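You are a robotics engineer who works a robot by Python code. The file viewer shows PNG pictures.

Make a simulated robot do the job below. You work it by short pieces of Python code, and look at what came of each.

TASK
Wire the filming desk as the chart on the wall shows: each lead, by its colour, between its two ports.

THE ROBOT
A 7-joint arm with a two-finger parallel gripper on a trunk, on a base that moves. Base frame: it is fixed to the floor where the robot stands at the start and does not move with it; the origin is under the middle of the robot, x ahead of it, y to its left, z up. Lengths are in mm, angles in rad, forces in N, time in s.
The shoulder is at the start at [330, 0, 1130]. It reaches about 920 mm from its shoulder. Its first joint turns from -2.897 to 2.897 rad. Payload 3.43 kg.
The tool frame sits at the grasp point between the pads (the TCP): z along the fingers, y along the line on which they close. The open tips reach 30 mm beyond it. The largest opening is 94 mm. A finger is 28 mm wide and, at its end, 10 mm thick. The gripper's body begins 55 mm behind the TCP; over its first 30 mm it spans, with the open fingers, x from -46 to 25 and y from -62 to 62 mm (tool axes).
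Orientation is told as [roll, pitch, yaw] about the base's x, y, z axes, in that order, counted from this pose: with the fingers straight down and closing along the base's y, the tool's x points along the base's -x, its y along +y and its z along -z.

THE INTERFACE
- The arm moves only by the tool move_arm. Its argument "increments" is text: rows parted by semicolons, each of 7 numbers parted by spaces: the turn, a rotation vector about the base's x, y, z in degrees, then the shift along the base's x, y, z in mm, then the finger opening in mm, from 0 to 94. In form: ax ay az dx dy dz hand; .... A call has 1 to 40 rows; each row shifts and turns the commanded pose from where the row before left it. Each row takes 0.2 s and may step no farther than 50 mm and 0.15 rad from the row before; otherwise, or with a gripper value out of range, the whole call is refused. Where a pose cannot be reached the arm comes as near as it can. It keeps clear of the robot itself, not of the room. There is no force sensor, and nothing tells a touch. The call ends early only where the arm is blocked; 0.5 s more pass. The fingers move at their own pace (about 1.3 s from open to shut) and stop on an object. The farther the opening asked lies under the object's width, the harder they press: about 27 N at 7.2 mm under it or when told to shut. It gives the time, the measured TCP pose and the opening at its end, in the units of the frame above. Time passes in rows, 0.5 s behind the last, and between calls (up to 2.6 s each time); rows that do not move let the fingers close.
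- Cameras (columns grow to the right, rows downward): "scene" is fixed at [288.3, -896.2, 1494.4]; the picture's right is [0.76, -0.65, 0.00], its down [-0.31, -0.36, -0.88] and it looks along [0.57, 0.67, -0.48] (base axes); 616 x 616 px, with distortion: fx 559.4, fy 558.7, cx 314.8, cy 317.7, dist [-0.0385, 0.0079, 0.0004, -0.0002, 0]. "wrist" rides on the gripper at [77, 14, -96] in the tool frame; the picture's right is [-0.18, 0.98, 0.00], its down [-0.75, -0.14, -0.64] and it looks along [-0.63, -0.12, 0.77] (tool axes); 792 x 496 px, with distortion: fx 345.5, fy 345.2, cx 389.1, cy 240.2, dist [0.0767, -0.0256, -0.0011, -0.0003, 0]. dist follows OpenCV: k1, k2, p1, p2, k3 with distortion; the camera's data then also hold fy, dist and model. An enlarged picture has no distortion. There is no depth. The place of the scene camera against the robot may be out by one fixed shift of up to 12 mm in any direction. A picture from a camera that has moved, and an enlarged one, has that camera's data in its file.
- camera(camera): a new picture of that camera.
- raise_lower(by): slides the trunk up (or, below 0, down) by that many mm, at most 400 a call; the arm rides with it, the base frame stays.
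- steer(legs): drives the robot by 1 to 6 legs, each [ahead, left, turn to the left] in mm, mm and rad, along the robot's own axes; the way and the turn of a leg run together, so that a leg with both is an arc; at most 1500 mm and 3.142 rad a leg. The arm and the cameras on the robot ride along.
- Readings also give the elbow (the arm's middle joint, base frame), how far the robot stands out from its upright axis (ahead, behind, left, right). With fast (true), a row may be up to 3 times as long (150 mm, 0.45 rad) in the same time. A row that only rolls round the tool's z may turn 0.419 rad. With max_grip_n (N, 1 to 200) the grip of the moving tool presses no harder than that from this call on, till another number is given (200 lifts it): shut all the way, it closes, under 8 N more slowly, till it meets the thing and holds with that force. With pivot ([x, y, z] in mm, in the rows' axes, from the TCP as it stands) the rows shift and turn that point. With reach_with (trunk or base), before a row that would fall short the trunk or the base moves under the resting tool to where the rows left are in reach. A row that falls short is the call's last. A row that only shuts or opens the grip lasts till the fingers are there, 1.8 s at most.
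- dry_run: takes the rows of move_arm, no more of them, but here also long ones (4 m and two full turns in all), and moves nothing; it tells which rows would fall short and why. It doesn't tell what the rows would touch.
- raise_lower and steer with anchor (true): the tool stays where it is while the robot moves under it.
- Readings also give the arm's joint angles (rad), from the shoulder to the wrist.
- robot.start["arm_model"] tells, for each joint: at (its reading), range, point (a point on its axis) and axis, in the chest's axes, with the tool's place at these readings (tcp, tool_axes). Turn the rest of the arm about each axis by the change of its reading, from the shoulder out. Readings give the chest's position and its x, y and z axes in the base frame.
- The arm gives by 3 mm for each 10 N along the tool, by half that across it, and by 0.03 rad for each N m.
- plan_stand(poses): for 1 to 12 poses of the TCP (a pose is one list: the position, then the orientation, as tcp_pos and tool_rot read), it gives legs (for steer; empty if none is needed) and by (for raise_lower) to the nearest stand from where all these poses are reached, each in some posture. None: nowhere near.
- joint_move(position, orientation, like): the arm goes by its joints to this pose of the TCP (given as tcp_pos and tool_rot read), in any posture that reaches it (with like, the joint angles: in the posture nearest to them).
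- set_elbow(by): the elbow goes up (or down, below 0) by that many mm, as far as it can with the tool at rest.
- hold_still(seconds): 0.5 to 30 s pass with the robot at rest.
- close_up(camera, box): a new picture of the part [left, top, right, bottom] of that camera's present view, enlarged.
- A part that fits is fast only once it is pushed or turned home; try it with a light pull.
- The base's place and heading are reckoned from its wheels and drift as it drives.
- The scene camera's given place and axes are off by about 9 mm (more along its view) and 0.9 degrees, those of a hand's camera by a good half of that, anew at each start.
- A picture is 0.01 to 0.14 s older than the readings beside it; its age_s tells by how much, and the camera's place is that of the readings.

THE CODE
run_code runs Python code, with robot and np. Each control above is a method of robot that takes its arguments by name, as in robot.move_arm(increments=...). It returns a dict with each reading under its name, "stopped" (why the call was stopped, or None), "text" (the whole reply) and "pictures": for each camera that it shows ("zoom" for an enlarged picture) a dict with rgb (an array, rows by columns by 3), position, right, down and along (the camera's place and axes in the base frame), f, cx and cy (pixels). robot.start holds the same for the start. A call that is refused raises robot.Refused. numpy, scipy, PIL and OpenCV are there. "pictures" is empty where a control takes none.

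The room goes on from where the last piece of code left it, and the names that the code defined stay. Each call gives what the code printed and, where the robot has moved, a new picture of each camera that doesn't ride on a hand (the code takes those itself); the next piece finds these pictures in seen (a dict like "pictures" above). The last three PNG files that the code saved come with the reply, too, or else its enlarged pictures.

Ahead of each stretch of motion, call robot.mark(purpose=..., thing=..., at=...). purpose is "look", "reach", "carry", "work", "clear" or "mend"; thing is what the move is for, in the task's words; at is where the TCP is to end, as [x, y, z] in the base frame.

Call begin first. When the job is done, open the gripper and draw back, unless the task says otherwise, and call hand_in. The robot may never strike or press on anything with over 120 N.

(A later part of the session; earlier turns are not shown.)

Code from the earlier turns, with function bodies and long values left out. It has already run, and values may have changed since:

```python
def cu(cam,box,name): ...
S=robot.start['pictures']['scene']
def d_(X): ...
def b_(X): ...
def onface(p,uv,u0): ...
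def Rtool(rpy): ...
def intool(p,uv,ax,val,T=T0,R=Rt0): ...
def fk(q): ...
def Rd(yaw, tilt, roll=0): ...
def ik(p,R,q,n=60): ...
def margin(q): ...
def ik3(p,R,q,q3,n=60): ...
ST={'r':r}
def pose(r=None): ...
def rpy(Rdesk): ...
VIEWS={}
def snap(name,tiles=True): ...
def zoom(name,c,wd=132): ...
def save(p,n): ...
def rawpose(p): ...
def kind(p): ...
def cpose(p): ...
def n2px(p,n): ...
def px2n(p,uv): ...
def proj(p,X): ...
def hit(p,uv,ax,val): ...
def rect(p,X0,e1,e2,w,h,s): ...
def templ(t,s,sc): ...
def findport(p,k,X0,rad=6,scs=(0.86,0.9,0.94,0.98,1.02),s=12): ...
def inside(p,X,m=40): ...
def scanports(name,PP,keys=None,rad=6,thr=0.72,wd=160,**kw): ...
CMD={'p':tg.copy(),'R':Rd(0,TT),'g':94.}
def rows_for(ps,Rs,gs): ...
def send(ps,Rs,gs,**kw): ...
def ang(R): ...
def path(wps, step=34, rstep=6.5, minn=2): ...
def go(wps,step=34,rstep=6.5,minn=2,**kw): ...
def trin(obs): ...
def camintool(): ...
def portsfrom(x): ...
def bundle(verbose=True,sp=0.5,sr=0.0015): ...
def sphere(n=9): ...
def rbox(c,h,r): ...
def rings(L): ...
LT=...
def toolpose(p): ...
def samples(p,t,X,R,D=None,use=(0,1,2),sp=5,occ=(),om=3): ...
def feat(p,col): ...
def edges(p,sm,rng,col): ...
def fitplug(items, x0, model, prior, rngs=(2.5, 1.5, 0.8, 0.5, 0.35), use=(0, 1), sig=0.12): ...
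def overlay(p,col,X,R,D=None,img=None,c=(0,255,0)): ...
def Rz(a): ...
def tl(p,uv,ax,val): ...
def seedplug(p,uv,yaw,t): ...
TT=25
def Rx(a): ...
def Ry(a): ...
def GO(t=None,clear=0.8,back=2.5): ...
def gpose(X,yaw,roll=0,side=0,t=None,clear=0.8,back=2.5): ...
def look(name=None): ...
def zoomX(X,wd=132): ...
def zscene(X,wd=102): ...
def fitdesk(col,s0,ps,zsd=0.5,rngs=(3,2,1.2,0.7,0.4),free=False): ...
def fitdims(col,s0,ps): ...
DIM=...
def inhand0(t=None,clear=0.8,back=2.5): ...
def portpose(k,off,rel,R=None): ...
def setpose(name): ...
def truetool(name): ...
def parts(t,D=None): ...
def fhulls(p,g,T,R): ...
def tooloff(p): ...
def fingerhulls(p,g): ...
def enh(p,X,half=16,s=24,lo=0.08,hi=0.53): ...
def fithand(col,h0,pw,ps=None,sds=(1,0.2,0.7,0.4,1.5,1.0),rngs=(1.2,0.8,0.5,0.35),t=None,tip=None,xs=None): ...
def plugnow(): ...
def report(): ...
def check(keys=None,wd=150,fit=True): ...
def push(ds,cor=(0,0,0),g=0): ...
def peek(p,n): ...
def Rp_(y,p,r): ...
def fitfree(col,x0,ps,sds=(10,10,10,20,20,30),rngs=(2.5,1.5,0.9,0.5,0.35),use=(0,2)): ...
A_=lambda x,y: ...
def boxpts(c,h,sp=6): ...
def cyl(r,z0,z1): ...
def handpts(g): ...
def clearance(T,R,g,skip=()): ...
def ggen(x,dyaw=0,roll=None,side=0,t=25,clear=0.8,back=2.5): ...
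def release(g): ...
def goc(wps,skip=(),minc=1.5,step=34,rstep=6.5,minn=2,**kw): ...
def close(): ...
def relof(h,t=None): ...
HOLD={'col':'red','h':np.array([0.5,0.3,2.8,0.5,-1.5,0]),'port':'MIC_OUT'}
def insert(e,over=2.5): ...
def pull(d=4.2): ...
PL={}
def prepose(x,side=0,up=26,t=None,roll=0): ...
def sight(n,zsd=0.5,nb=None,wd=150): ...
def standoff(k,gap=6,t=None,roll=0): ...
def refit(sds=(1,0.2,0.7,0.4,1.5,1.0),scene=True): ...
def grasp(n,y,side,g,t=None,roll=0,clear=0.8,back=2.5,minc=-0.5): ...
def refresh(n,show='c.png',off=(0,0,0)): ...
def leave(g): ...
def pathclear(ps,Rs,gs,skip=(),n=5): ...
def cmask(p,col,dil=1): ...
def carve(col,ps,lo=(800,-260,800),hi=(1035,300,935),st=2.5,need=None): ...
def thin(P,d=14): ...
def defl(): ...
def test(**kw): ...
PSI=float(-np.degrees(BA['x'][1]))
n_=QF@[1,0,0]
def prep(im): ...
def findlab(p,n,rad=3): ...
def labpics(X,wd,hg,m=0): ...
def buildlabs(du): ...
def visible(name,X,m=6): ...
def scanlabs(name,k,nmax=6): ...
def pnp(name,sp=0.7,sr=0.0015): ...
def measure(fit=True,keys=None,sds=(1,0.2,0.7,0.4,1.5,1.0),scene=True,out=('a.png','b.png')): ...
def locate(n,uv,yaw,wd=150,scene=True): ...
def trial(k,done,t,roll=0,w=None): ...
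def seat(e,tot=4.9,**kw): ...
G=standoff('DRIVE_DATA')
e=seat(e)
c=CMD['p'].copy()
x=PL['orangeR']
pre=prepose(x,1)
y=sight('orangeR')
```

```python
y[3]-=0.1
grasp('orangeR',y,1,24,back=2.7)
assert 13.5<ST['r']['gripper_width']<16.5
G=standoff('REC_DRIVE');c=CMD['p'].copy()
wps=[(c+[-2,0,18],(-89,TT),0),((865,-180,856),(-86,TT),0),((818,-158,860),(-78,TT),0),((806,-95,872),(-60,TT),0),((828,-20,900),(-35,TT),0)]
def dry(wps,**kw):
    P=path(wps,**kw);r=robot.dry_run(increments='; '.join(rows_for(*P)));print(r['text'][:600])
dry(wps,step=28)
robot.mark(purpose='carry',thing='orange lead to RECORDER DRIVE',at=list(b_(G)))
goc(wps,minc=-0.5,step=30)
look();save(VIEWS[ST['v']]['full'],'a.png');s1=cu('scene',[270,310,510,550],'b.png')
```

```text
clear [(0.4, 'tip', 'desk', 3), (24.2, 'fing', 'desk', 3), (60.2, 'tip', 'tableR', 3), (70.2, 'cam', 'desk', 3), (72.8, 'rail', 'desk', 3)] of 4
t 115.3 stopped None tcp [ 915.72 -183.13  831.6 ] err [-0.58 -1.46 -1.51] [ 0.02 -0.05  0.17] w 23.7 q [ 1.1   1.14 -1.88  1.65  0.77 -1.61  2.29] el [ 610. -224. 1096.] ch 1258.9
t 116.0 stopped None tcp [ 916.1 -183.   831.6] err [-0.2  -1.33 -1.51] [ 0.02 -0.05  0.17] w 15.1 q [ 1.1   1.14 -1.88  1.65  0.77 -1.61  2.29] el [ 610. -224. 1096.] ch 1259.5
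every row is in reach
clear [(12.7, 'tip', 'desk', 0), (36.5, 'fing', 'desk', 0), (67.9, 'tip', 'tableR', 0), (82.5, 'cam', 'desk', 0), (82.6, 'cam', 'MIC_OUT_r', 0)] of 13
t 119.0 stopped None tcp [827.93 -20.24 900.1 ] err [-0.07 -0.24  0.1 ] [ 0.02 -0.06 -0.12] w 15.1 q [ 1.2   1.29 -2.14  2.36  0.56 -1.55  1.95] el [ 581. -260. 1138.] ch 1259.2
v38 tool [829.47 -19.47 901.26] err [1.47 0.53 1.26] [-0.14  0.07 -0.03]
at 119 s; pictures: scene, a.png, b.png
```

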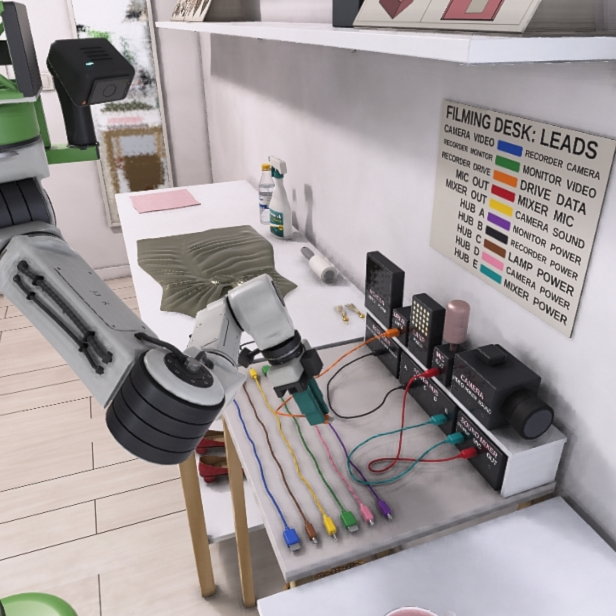

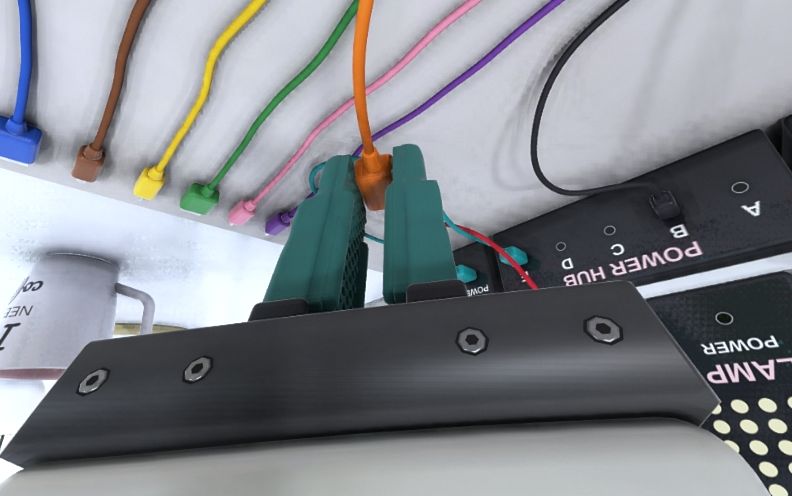

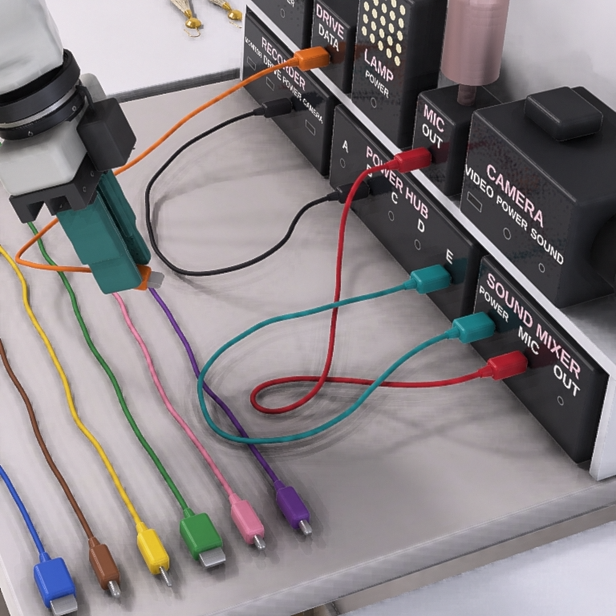

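```python
goc([((872,55,958),(-14,TT),0),((930,155,975),(-2,TT),0),((988,212,930),(PSI,TT),0),(G+[-8,0,14],(PSI,TT),0),(G,(PSI,TT),0)])
e=measure();s1=cu('scene',[280,290,480,490],'c.png')
```

```text
clear [(14.3, 'tip', 'REC_POWER', 13), (16.6, 'tip', 'rack', 13), (16.8, 'tip', 'REC_POWER_r', 13), (23.5, 'motor', 'monitor', 13), (25.1, 'fing', 'REC_POWER', 13)] of 14
t 122.2 stopped None tcp [1022.52  215.05  865.7 ] err [ 0.6  -0.83 -0.02] [-0.    0.08  0.11] w 15.1 q [ 0.45  1.27 -1.92  1.62  0.79 -1.16  1.44] el [ 757.  -63. 1140.] ch 1261.0
v39 tool [1020.52  215.69  865.43] err [-1.41 -0.2  -0.3 ] [ 0.09 -0.21 -0.08]
rims ['REC_MON', 'REC_CAM', 'HUB_A'] labels ['REC_CAM', 'HUB_A']
pnp 5 [ 1.55 -0.51 -0.26] [ 0.04 -0.04  0.04] res 2.21
hand orange [-0.28 -0.04  0.59 -0.27  0.36  0.09] sd [0.05 0.05 0.05 0.13 0.1  0.37] rms 0.75 111
plug front [-14.38  -0.79  -0.19] tip [-6.38 -0.81 -0.27] yaw,pitch,roll [-0.13  0.53  0.04]
at 122 s; pictures: scene, b.png, a.png, c.png
```

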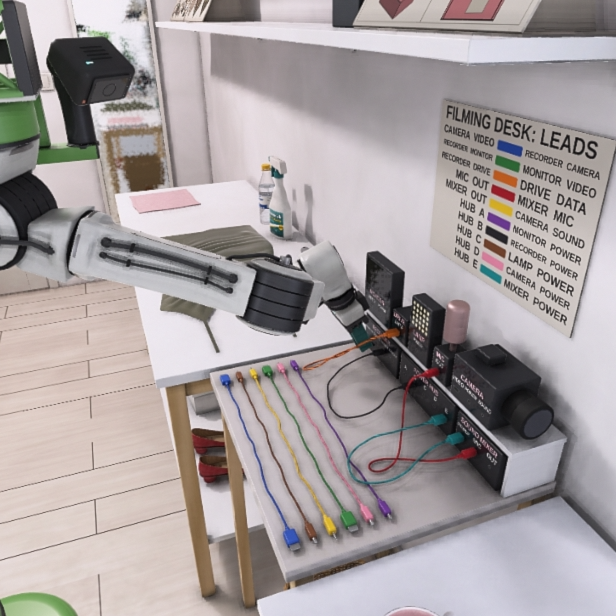

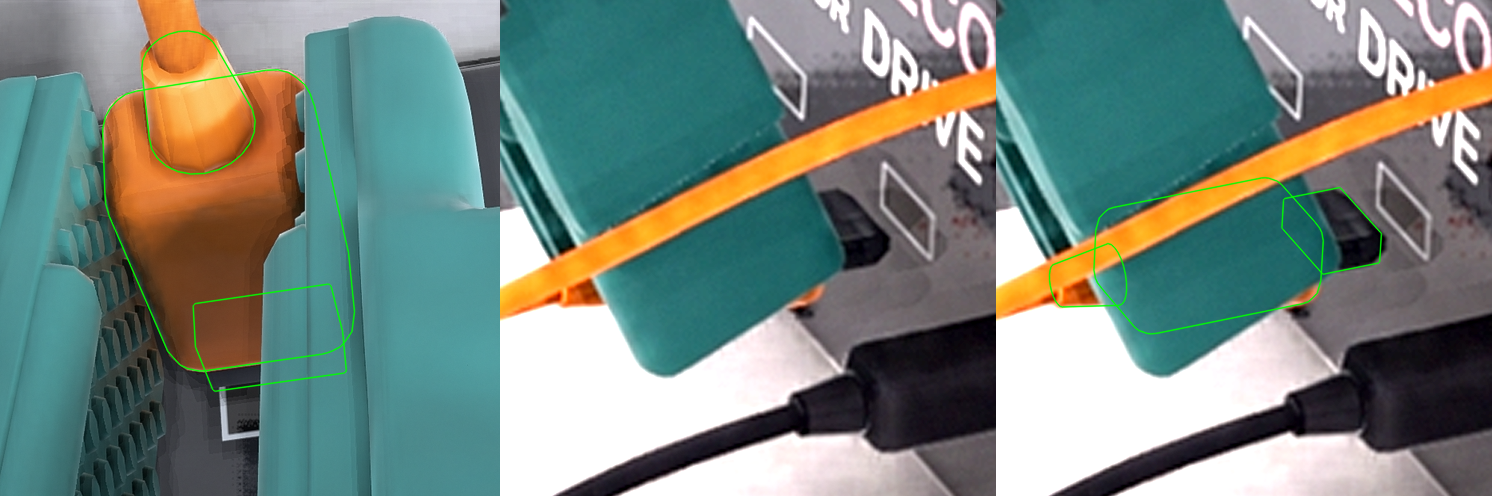

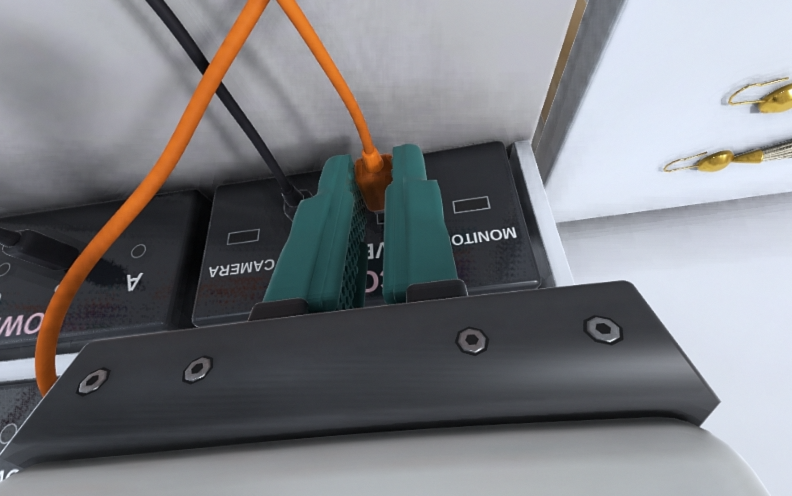

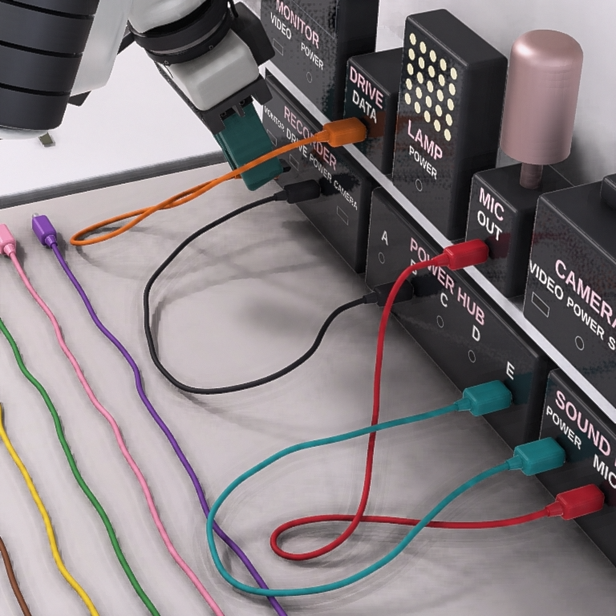

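```python
e=seat(e)
s1=cu('scene',[270,310,390,430],'c.png')
```

```text
t 123.8 stopped None tcp [1038.16  216.42  866.2 ] err [-3.22 -0.43  0.23] [-0.22  0.76  0.01] w 15.1 q [ 0.41  1.28 -1.9   1.55  0.83 -1.14  1.39] el [ 759.  -52. 1142.] ch 1261.2
v40 tool [1036.81  216.1   864.69] err [-4.57 -0.75 -1.28] [-0.04 -0.82 -0.15]
rims ['REC_MON', 'REC_CAM', 'HUB_A'] labels ['REC_MON', 'REC_CAM', 'HUB_A']
pnp 6 [0.34 0.11 0.76] [ 0.03 -0.08  0.13] res 1.48
hand orange [-0.39 -0.14  0.69 -0.73 -0.02 -0.08] sd [0.07 0.06 0.06 0.14 0.13 0.52] rms 0.52 110
plug front [ 0.4   0.1  -0.01] tip [ 8.39  0.01 -0.11] yaw,pitch,roll [-0.64  0.71 -0.21]
deflection 4.1
t 124.4 stopped None tcp [1037.87  216.32  866.  ] err [ 1.81 -0.49  0.03] [-0.11  0.42  0.17] w 15.1 q [ 0.42  1.27 -1.9   1.55  0.81 -1.14  1.4 ] el [ 760.  -54. 1140.] ch 1260.9
v41 tool [1035.58  216.25  865.99] err [-0.48 -0.56  0.02] [ 0.09 -0.29 -0.16]
rims ['REC_MON', 'REC_CAM', 'HUB_A'] labels ['REC_MON', 'REC_CAM', 'HUB_A']
pnp 6 [ 1.4  -0.01 -0.64] [ 0.06 -0.02  0.06] res 2.00
hand orange [-0.34 -0.12  0.68 -0.71  0.03  0.  ] sd [0.07 0.06 0.06 0.14 0.13 0.55] rms 0.54 109
plug front [0.43 0.1  0.01] tip [ 8.43  0.02 -0.03] yaw,pitch,roll [-0.56  0.3  -0.11]
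deflection -1.0
HELD REC_DRIVE
at 124 s; pictures: scene, a.png, b.png, c.png
```

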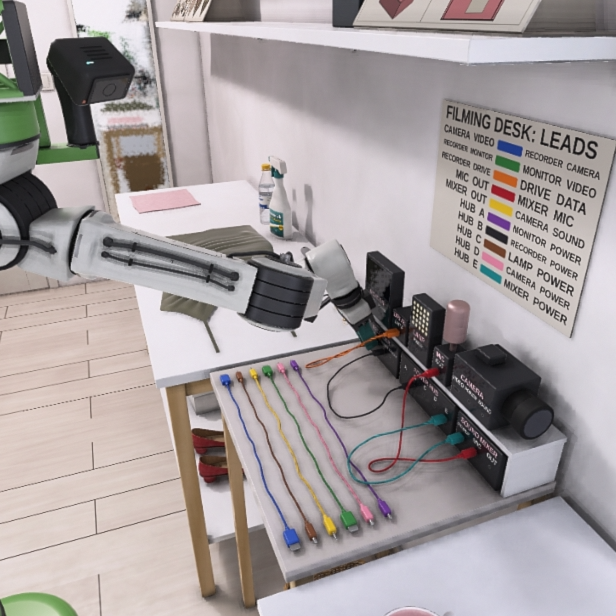

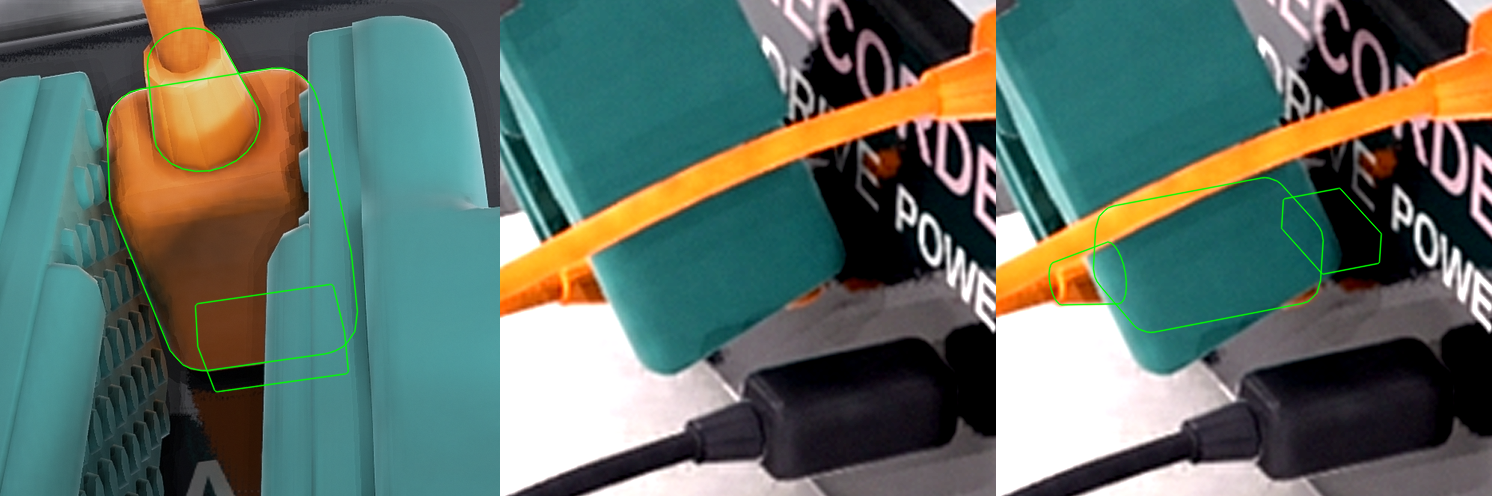

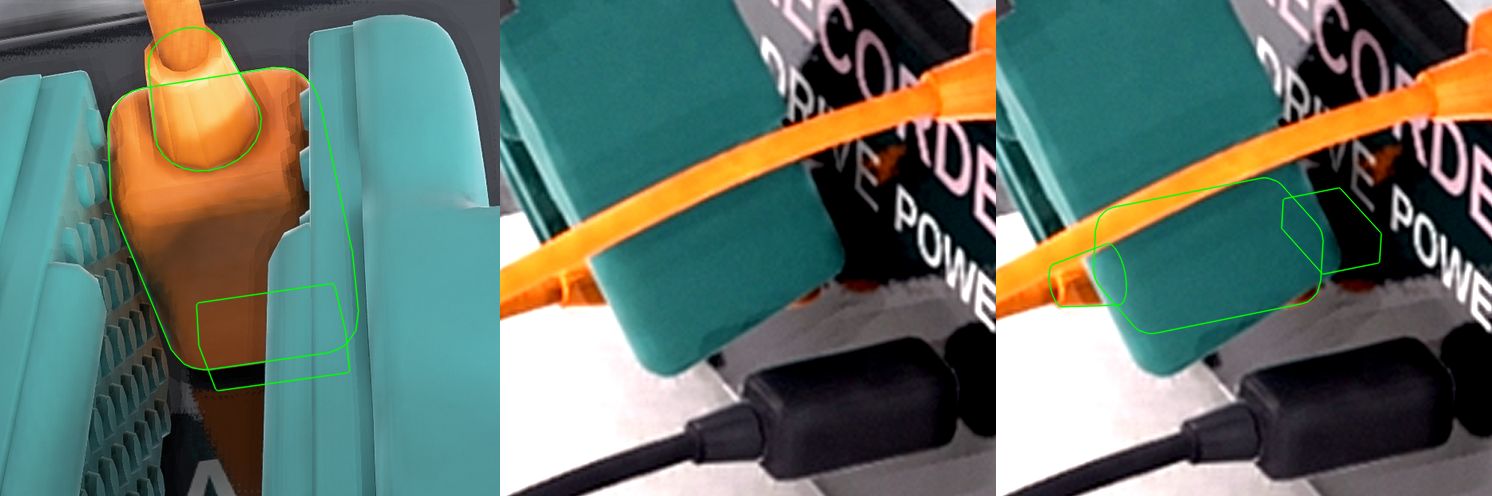

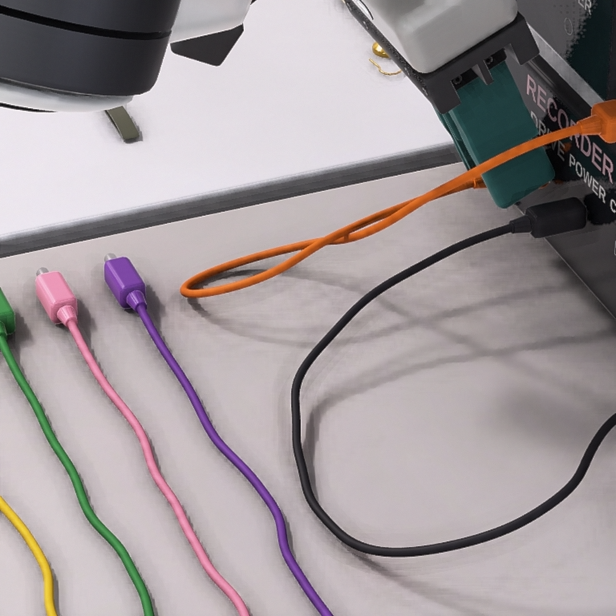

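```python
c=CMD['p'].copy();x=refresh('purpleL');pre=prepose(x,-0.5)
leave(22)
robot.mark(purpose='reach',thing='purple lead, left plug',at=list(b_(pre)))
goc([(c+[-11,0,24],(PSI,TT),22),((975,225,925),(25,TT),21),((900,222,900),(72,TT),20),(pre,(x[2],TT),20)],skip=('REC_DRIVE',),step=38)
y=sight('purpleL')
```

```text
fit purple [879.03 255.42  90.13 805.9    0.24  -0.16] sd [0.05 0.14 0.17 0.05 0.22 0.29] rms 0.91 69
t 125.2 stopped None tcp [1036.25  216.71  864.8 ] err [-0.8  -0.11 -1.17] [-0.11  0.36  0.17] w 21.8 q [ 0.42  1.27 -1.9   1.55  0.81 -1.14  1.4 ] el [ 757.  -57. 1139.] ch 1261.0
clear [(7.3, 'tip', 'rack', 0), (12.7, 'tip', 'REC_POWER', 0), (14.3, 'motor', 'monitor', 0), (14.9, 'tip', 'REC_POWER_r', 0), (16.0, 'tip', 'monitor', 0)] of 17
t 128.9 stopped None tcp [879.01 216.15 859.6 ] err [-0.6  -1.41 -0.21] [-0.19 -0.   -0.03] w 20.7 q [ 0.61  1.54 -2.18  1.96  1.37 -0.6  -0.18] el [ 747. -131. 1228.] ch 1260.7
v42 tool [879.95 215.83 857.54] err [ 0.34 -1.72 -2.27] [-0.22 -0.32 -0.19]
fit purple [879.71 254.06  90.48 804.83  -0.26  -0.16] sd [0.04 0.25 0.1  0.19 0.25 0.25] rms 0.49 111
tool-relative; was [879.03 255.42  90.13]
at 129 s; pictures: scene, c.png, a.png, b.png
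```

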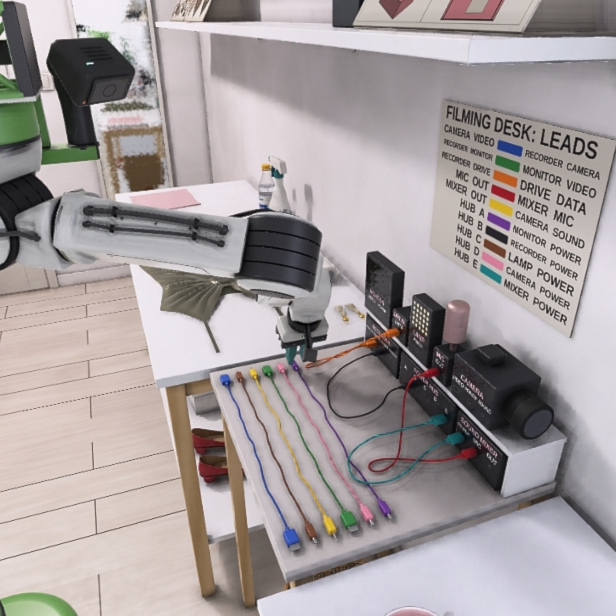

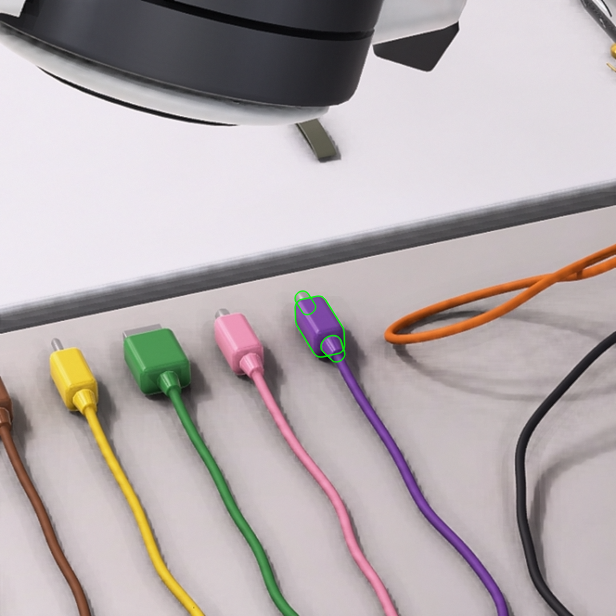

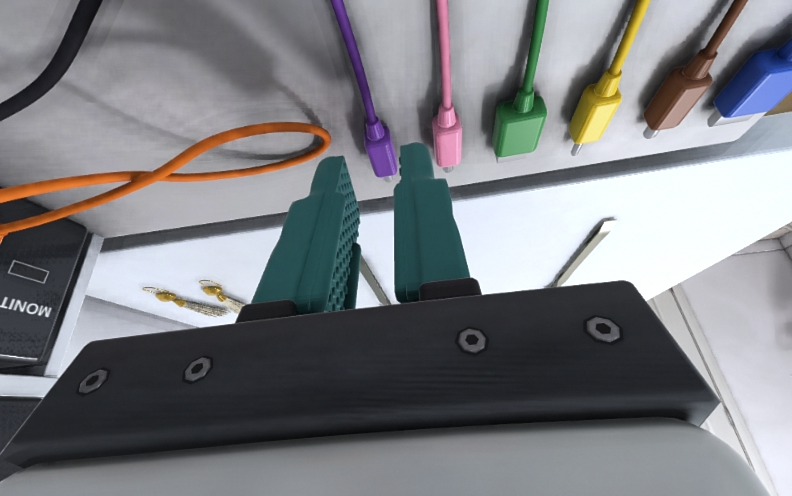

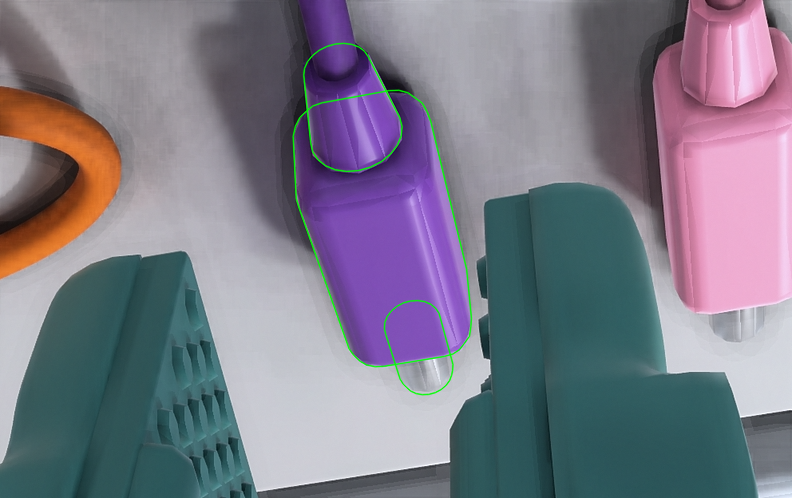

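```python
sz=zscene(np.array([895,220,815.]));f=VIEWS[ST['v']]['full'];zz=zoom(ST['v'],(285,145),160)
P=carve('orange',[sz,zz],lo=(870,130,799),hi=(960,270,880),st=1.0);print(thin(P,7).tolist())
save(sz,'a.png');save(zz,'b.png')
```

```text
[[957.0, 230.0, 813.0], [957.0, 237.0, 807.0], [957.0, 243.0, 802.0], [952.0, 225.0, 818.0], [952.0, 246.0, 802.0], [950.0, 239.0, 807.0], [949.0, 233.0, 812.0], [948.0, 221.0, 821.0], [946.0, 228.0, 816.0], [946.0, 243.0, 804.0], [945.0, 216.0, 825.0], [944.0, 236.0, 810.0], [942.0, 223.0, 819.0], [942.0, 248.0, 800.0], [941.0, 211.0, 829.0], [940.0, 231.0, 813.0], [939.0, 241.0, 805.0], [939.0, 219.0, 823.0], [937.0, 203.0, 823.0], [937.0, 207.0, 832.0], [936.0, 226.0, 817.0], [936.0, 235.0, 810.0], [935.0, 245.0, 802.0], [934.0, 214.0, 826.0], [933.0, 199.0, 825.0], [933.0, 202.0, 836.0], [933.0, 222.0, 820.0], [932.0, 231.0, 813.0], [932.0, 240.0, 806.0], [930.0, 195.0, 829.0], [930.0, 203.0, 821.0], [931.0, 210.0, 830.0], [929.0, 226.0, 816.0], [928.0, 217.0, 824.0], [929.0, 235.0, 809.0], [932.0, 246.0, 801.0], [926.0, 191.0, 832.0], [926.0, 198.0, 825.0], [925.0, 222.0, 820.0], [927.0, 230.0, 813.0], [927.0, 206.0, 833.0], [924.0, 205.0, 818.0], [925.0, 211.0, 829.0], [922.0, 194.0, 828.0], [925.0, 226.0, 816.0], [922.0, 186.0, 836.0], [923.0, 216.0, 824.0], [922.0, 244.0, 801.0], [920.0, 200.0, 822.0], [919.0, 190.0, 832.0], [922.0, 220.0, 820.0], [919.0, 238.0, 805.0], [917.0, 205.0, 817.0], [916.0, 196.0, 825.0], [920.0, 209.0, 830.0], [916.0, 232.0, 810.0], [915.0, 210.0, 813.0], [915.0, 176.0, 851.0], [916.0, 185.0, 836.0], [915.0, 242.0, 801.0], [914.0, 191.0, 829.0], [913.0, 201.0, 821.0], [914.0, 226.0, 815.0], [912.0, 236.0, 806.0], [911.0, 172.0, 854.0], [910.0, 206.0, 817.0], [910.0, 229.0, 811.0], [910.0, 187.0, 833.0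], [910.0, 196.0, 825.0], [910.0, 219.0, 820.0], [908.0, 212.0, 812.0], [907.0, 223.0, 816.0], [906.0, 168.0, 857.0], [906.0, 192.0, 829.0], [906.0, 201.0, 821.0], [906.0, 218.0, 808.0], [907.0, 237.0, 801.0], [906.0, 231.0, 806.0], [905.0, 215.0, 822.0], [904.0, 226.0, 812.0], [907.0, 173.0, 852.0], [904.0, 207.0, 817.0], [903.0, 164.0, 860.0], [904.0, 188.0, 832.0], [903.0, 197.0, 825.0], [902.0, 218.0, 818.0], [904.0, 233.0, 801.0], [902.0, 214.0, 813.0], [902.0, 225.0, 806.0], [900.0, 203.0, 821.0], [900.0, 169.0, 855.0], [900.0, 192.0, 829.0], [900.0, 220.0, 813.0], [902.0, 229.0, 805.0], [899.0, 218.0, 811.0], [897.0, 210.0, 819.0], [900.0, 160.0, 864.0], [897.0, 198.0, 826.0], [897.0, 216.0, 816.0], [894.0, 171.0, 852.0], [895.0, 205.0, 824.0], [895.0, 210.0, 823.0], [892.0, 178.0, 847.0], [892.0, 166.0, 857.0], [891.0, 184.0, 842.0], [891.0, 191.0, 836.0], [892.0, 198.0, 831.0], [892.0, 202.0, 828.0], [890.0, 171.0, 853.0], [889.0, 177.0, 848.0], [888.0, 180.0, 845.0]]
at 129 s; pictures: a.png, b.png
```

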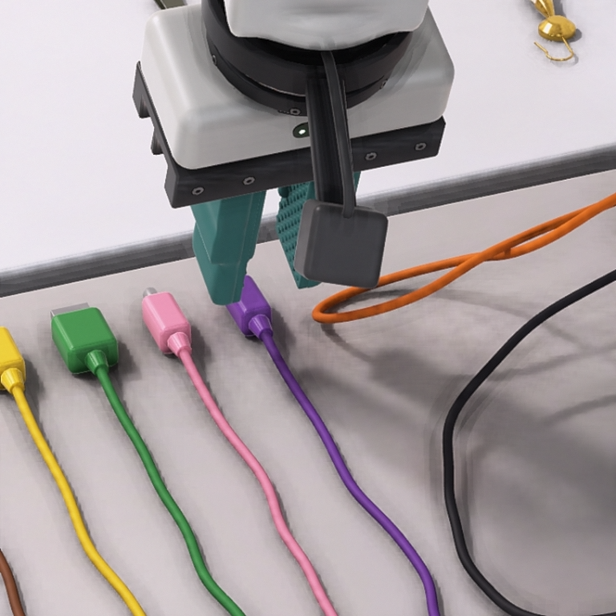

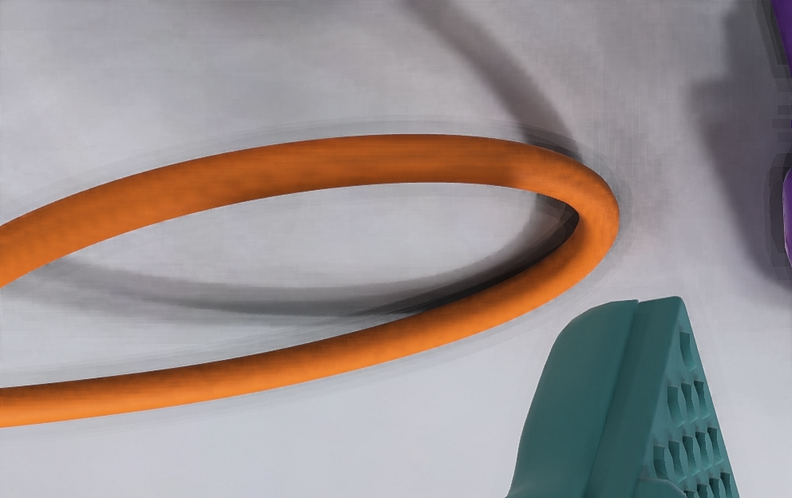

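```python
y[3]-=0.2;y[1]+=0.2
grasp('purpleL',y,1.2,19,back=2.7)
assert 9.5<ST['r']['gripper_width']<12.5
G=standoff('HUB_A');c=CMD['p'].copy()
print(clearance(G+n_*15,Rd(PSI,TT),11)[:4])
robot.mark(purpose='carry',thing='purple lead to HUB A',at=list(b_(G)))
goc([(c+[-4,-4,26],(88,TT),0),((878,170,905),(62,TT),0),((915,100,915),(22,TT),0),((985,80,890),(2,TT),0),(G+[-10,-2,4],(PSI,TT),0),(G,(PSI,TT),0)],minc=-0.5)
e=measure();s1=cu('scene',[290,320,510,540],'c.png')
```

```text
clear [(2.1, 'tip', 'desk', 3), (25.9, 'fing', 'desk', 3), (37.2, 'tip', 'tableL', 3), (54.6, 'fing', 'tableL', 3), (71.9, 'cam', 'desk', 3)] of 4
t 130.4 stopped None tcp [878.17 226.66 833.7 ] err [-0.23 -1.25 -1.1 ] [-0.19  0.1   0.01] w 19.7 q [ 0.57  1.49 -2.2   1.91  1.33 -0.59 -0.18] el [ 750. -117. 1207.] ch 1261.5
t 131.2 stopped None tcp [878.49 226.67 833.5 ] err [ 0.08 -1.24 -1.3 ] [-0.19  0.1   0.01] w 10.7 q [ 0.57  1.49 -2.2   1.91  1.33 -0.59 -0.18] el [ 752. -117. 1210.] ch 1261.5
[(2.6, 'tip', 'rack'), (3.2, 'rail', 'DRIVE_DATA_r'), (3.9, 'rail', 'DRIVE_DATA'), (9.5, 'motor', 'drive')]
clear [(11.4, 'rail', 'DRIVE_DATA_r', 16), (15.1, 'motor', 'DRIVE_DATA', 16), (15.2, 'tip', 'HUB_B', 15), (15.5, 'tip', 'desk', 0), (17.5, 'tip', 'HUB_B_r', 15)] of 17
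t 135.0 stopped None tcp [1023.06   81.66  862.6 ] err [ 0.97 -2.18 -3.11] [0.05 0.08 0.07] w 10.7 q [ 0.75  1.25 -1.93  1.71  0.76 -1.1   1.23] el [ 702. -155. 1133.] ch 1259.2
v43 tool [1022.97   81.02  863.4 ] err [ 0.88 -2.81 -2.31] [-0.09 -0.06 -0.04]
rims ['REC_CAM', 'HUB_C', 'HUB_D'] labels ['REC_CAM', 'HUB_C', 'REC_POWER', 'HUB_D', 'REC_DRIVE', 'HUB_E']
pnp 9 [-0.21 -0.08  0.15] [0.02 0.   0.04] res 0.47
hand purple [-0.02  0.06  0.83  0.23 -0.39  0.15] sd [0.06 0.05 0.05 0.12 0.13 0.76] rms 0.72 83
plug front [-14.59  -2.99  -1.57] tip [-5.59 -2.96 -1.52] yaw,pitch,roll [ 0.17 -0.33  0.13]
at 135 s; pictures: scene, b.png, a.png, c.png
```

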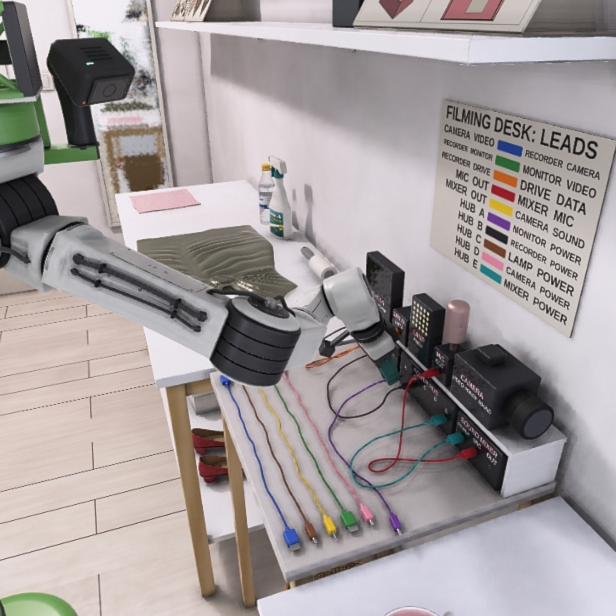

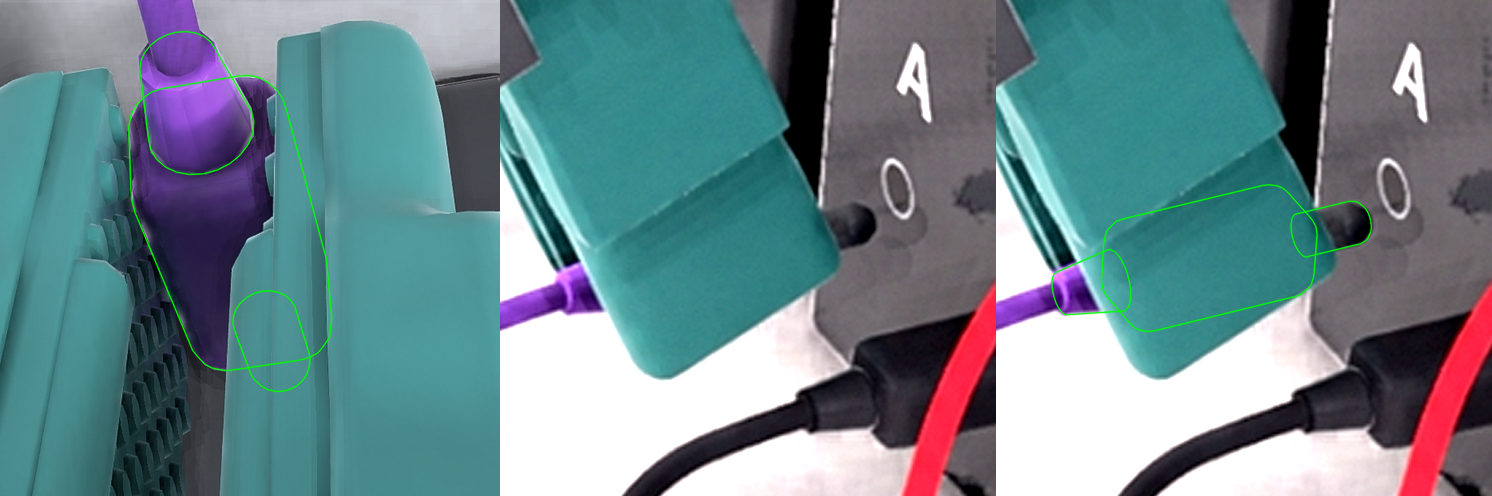

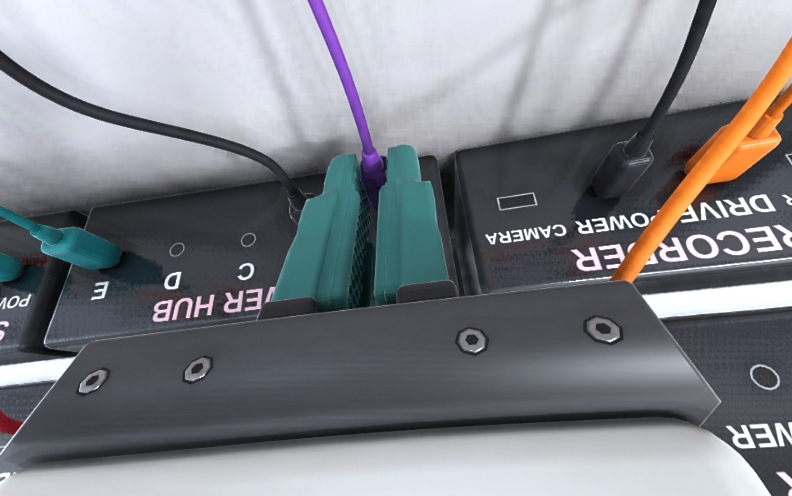

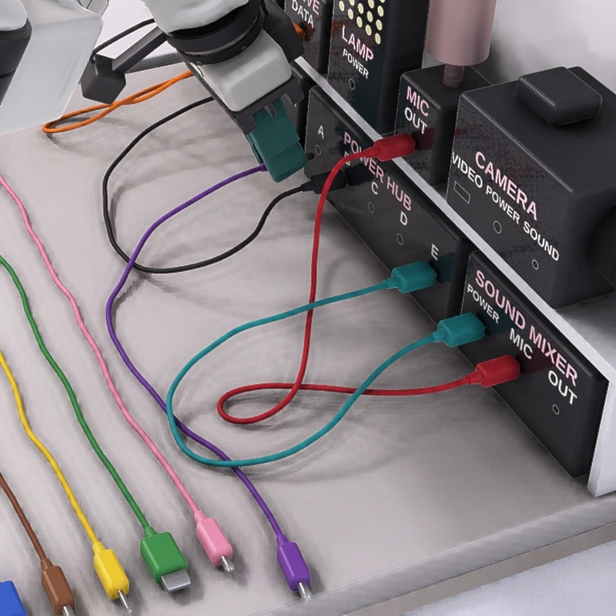

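```python
def edge(e,fw=2.5):
    cor=-(0.7*e[1]+0.3*e[0]);cor[0]=0;push([fw*0.6,fw],cor);HOLD['h']=HOLD.get('hl',HOLD['h']);return measure()
e=edge(e)
if np.abs(e[1][1:]).max()<1.2: e=seat(e)
```

```text
t 135.7 stopped None tcp [1024.44   86.17  865.2 ] err [-0.12 -0.65 -2.05] [0.05 0.08 0.13] w 10.7 q [ 0.74  1.25 -1.92  1.71  0.76 -1.1   1.23] el [ 707. -155. 1133.] ch 1259.2
v44 tool [1024.64   85.84  864.87] err [ 0.08 -0.99 -2.38] [-0.01 -0.07  0.01]
rims ['REC_CAM', 'HUB_C', 'HUB_D'] labels ['REC_CAM', 'HUB_C', 'HUB_D', 'REC_DRIVE', 'HUB_E']
pnp 8 [-0.   -0.29  0.8 ] [-0.02 -0.03  0.06] res 1.15
hand purple [-0.08  0.04  0.88  0.2  -0.4   0.22] sd [0.06 0.05 0.05 0.11 0.13 0.75] rms 0.65 83
plug front [-12.68   1.64   0.7 ] tip [-3.68  1.68  0.75] yaw,pitch,roll [ 0.25 -0.36  0.21]
at 136 s; pictures: scene, b.png, a.png
```

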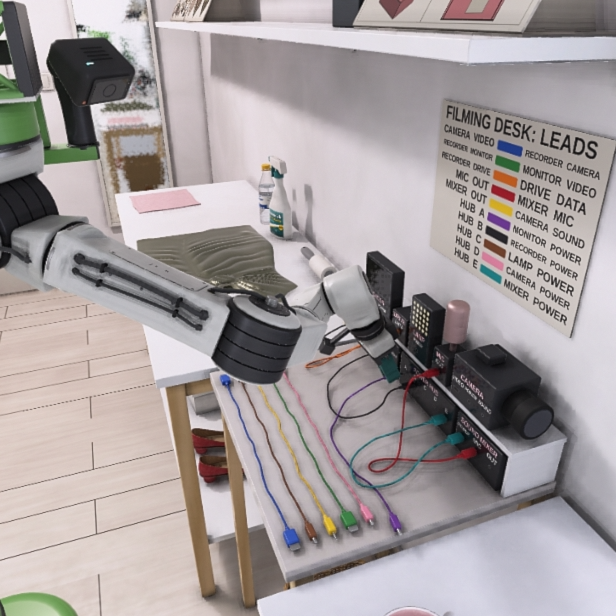

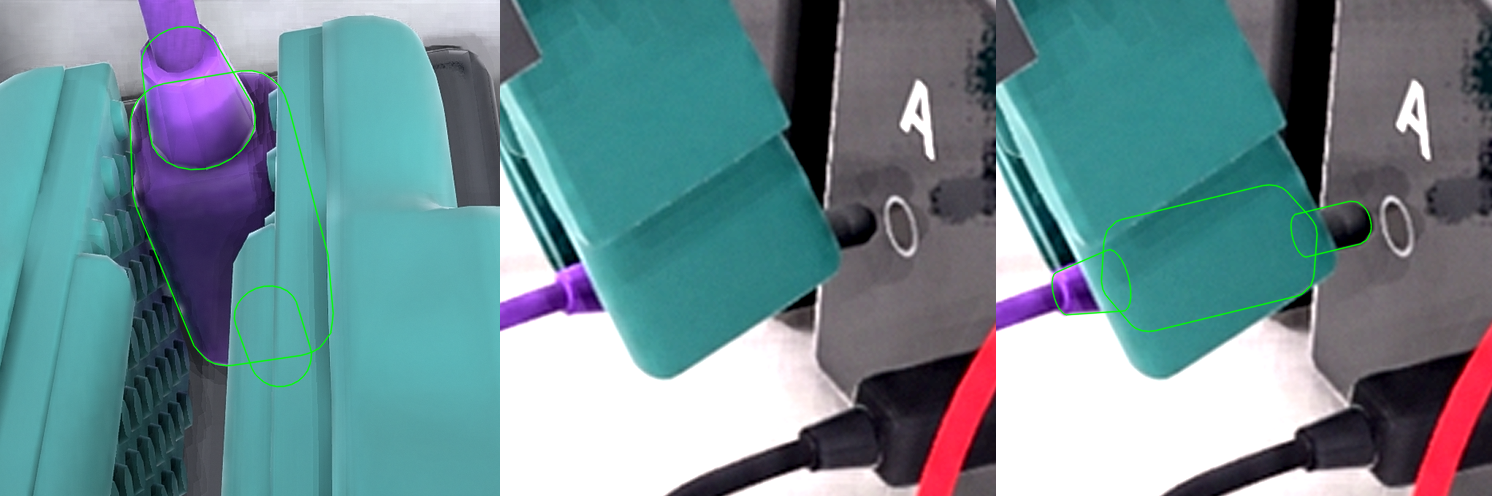

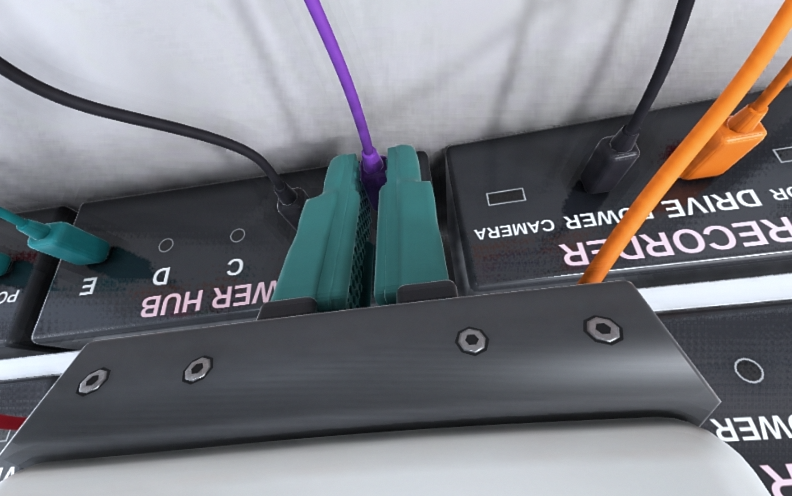

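```python
HOLD['h']=HOLD['hl'];e=measure();print(ST['r']['time_s'])
```

```text
v45 tool [1024.64   85.84  864.87] err [ 0.08 -0.99 -2.38] [-0.01 -0.07  0.01]
rims ['REC_CAM', 'HUB_C', 'HUB_D'] labels ['REC_CAM', 'HUB_C', 'HUB_D', 'REC_DRIVE', 'HUB_E']
pnp 8 [-0.   -0.29  0.8 ] [-0.02 -0.03  0.06] res 1.15
hand purple [-0.11  0.03  0.89  0.18 -0.36  0.19] sd [0.05 0.05 0.05 0.11 0.13 0.79] rms 0.65 83
plug front [-12.72   1.63   0.7 ] tip [-3.72  1.66  0.75] yaw,pitch,roll [ 0.23 -0.32  0.18]
135.7
at 136 s; pictures: b.png, a.png
```

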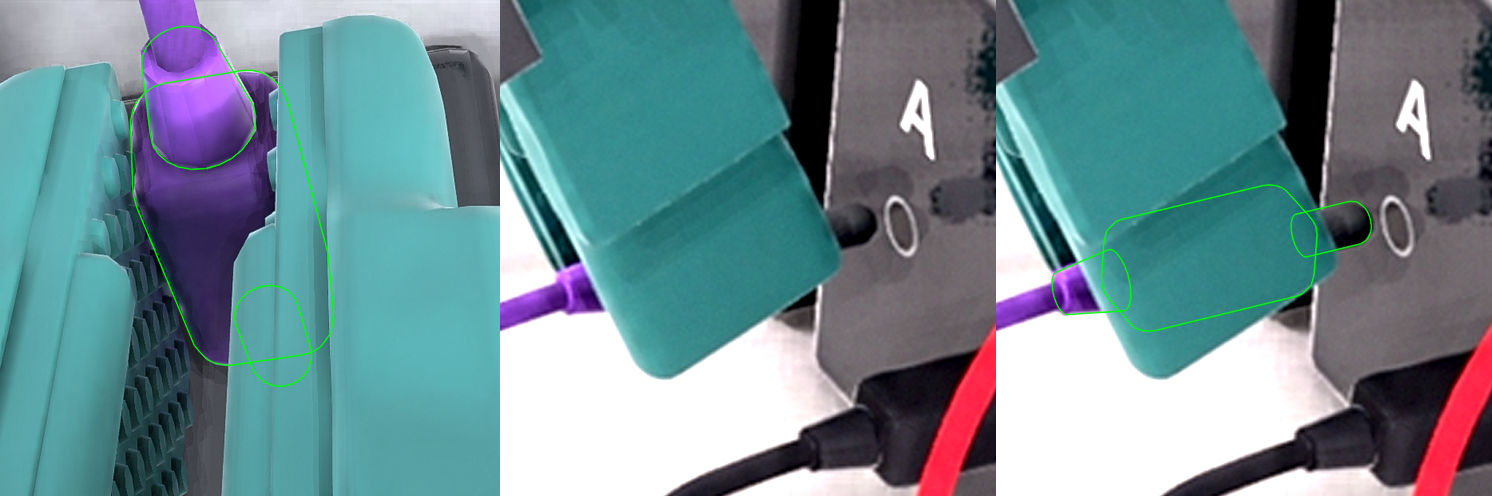

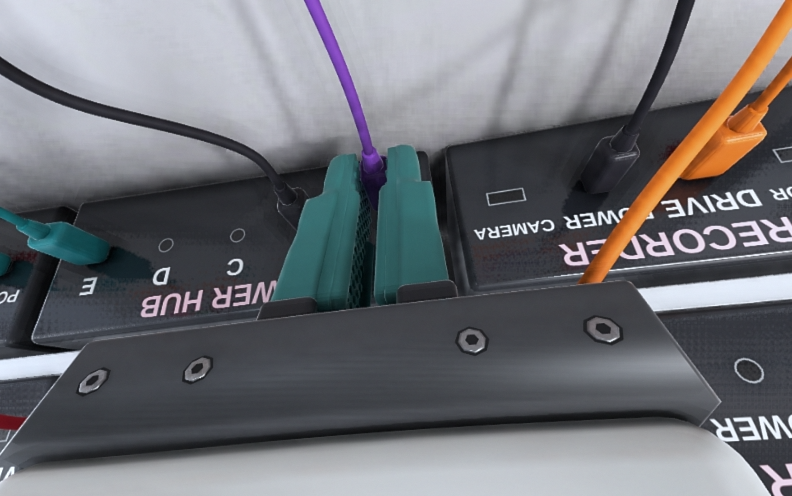

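```python
def insert(e,over=2.5):
    e0,e1,an=e;D=-e0[0];pl=DIM[LT[HOLD['col']]][4];gap=D-pl
    cor=-(0.7*e1+0.3*e0);cor[0]=0
    ds=[gap*0.3,gap-1.5]+list(np.linspace(gap-1.5,D,int(np.ceil((pl+1.5)/3.3))+1)[1:])+[D+over*0.7,D+over]
    robot.mark(purpose='work',thing='%s lead into %s'%(HOLD['col'],HOLD['port'].replace('_',' ')),at=list(b_(CMD['p']+n_*D)))
    r=push(ds,cor);HOLD['h']=HOLD.get('hl',HOLD['h']);return r
e=seat(e)
PL['purpleR']=seedplug(S,(396,524),-92,'b');x=refresh('purpleR')
```

```text
t 137.5 stopped None tcp [1038.5    85.08  865.3 ] err [-3.81 -0.25 -1.22] [-0.21  0.59 -0.16] w 10.7 q [ 0.71  1.26 -1.92  1.65  0.81 -1.08  1.21] el [ 715. -143. 1138.] ch 1261.1
v46 tool [1037.74   83.98  865.53] err [-4.57 -1.35 -0.98] [-0.1  -0.53 -0.2 ]
rims ['REC_CAM', 'HUB_C', 'HUB_D'] labels ['REC_CAM', 'HUB_C', 'REC_POWER', 'HUB_D', 'HUB_E']
pnp 8 [ 0.13  0.21 -0.13] [0.04 0.   0.02] res 0.59
hand purple [-0.33  0.17  1.26  0.34 -1.23  0.25] sd [0.08 0.08 0.13 0.16 0.25 0.81] rms 0.50 82
plug front [0.01 0.16 0.48] tip [9.01 0.2  0.59] yaw,pitch,roll [ 0.26 -0.69  0.09]
deflection 4.4
t 138.1 stopped None tcp [1038.22   84.98  865.  ] err [ 1.55 -0.3  -1.52] [-0.05 -0.04  0.08] w 10.7 q [ 0.72  1.26 -1.92  1.66  0.79 -1.08  1.21] el [ 715. -147. 1133.] ch 1261.6
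v47 tool [1037.2    84.96  864.65] err [ 0.53 -0.32 -1.86] [-0.09  0.   -0.14]
rims ['REC_CAM', 'HUB_C', 'HUB_D'] labels ['REC_CAM', 'HUB_C', 'REC_POWER', 'HUB_D', 'HUB_E']
pnp 8 [ 0.41 -0.84  0.44] [ 0.   -0.    0.06] res 1.20
hand purple [-0.39  0.18  1.26  0.3  -1.04  0.25] sd [0.07 0.08 0.13 0.16 0.25 0.82] rms 0.49 81
plug front [-0.03  0.16  0.45] tip [8.96 0.2  0.61] yaw,pitch,roll [ 0.27 -1.04  0.11]
deflection -1.0
HELD HUB_A
fit purple [ 883.95 -239.59  -96.56  805.89   -0.06    0.62] sd [0.04 0.08 0.12 0.05 0.23 0.27] rms 0.66 108
at 138 s; pictures: scene, a.png, b.png, c.png
```

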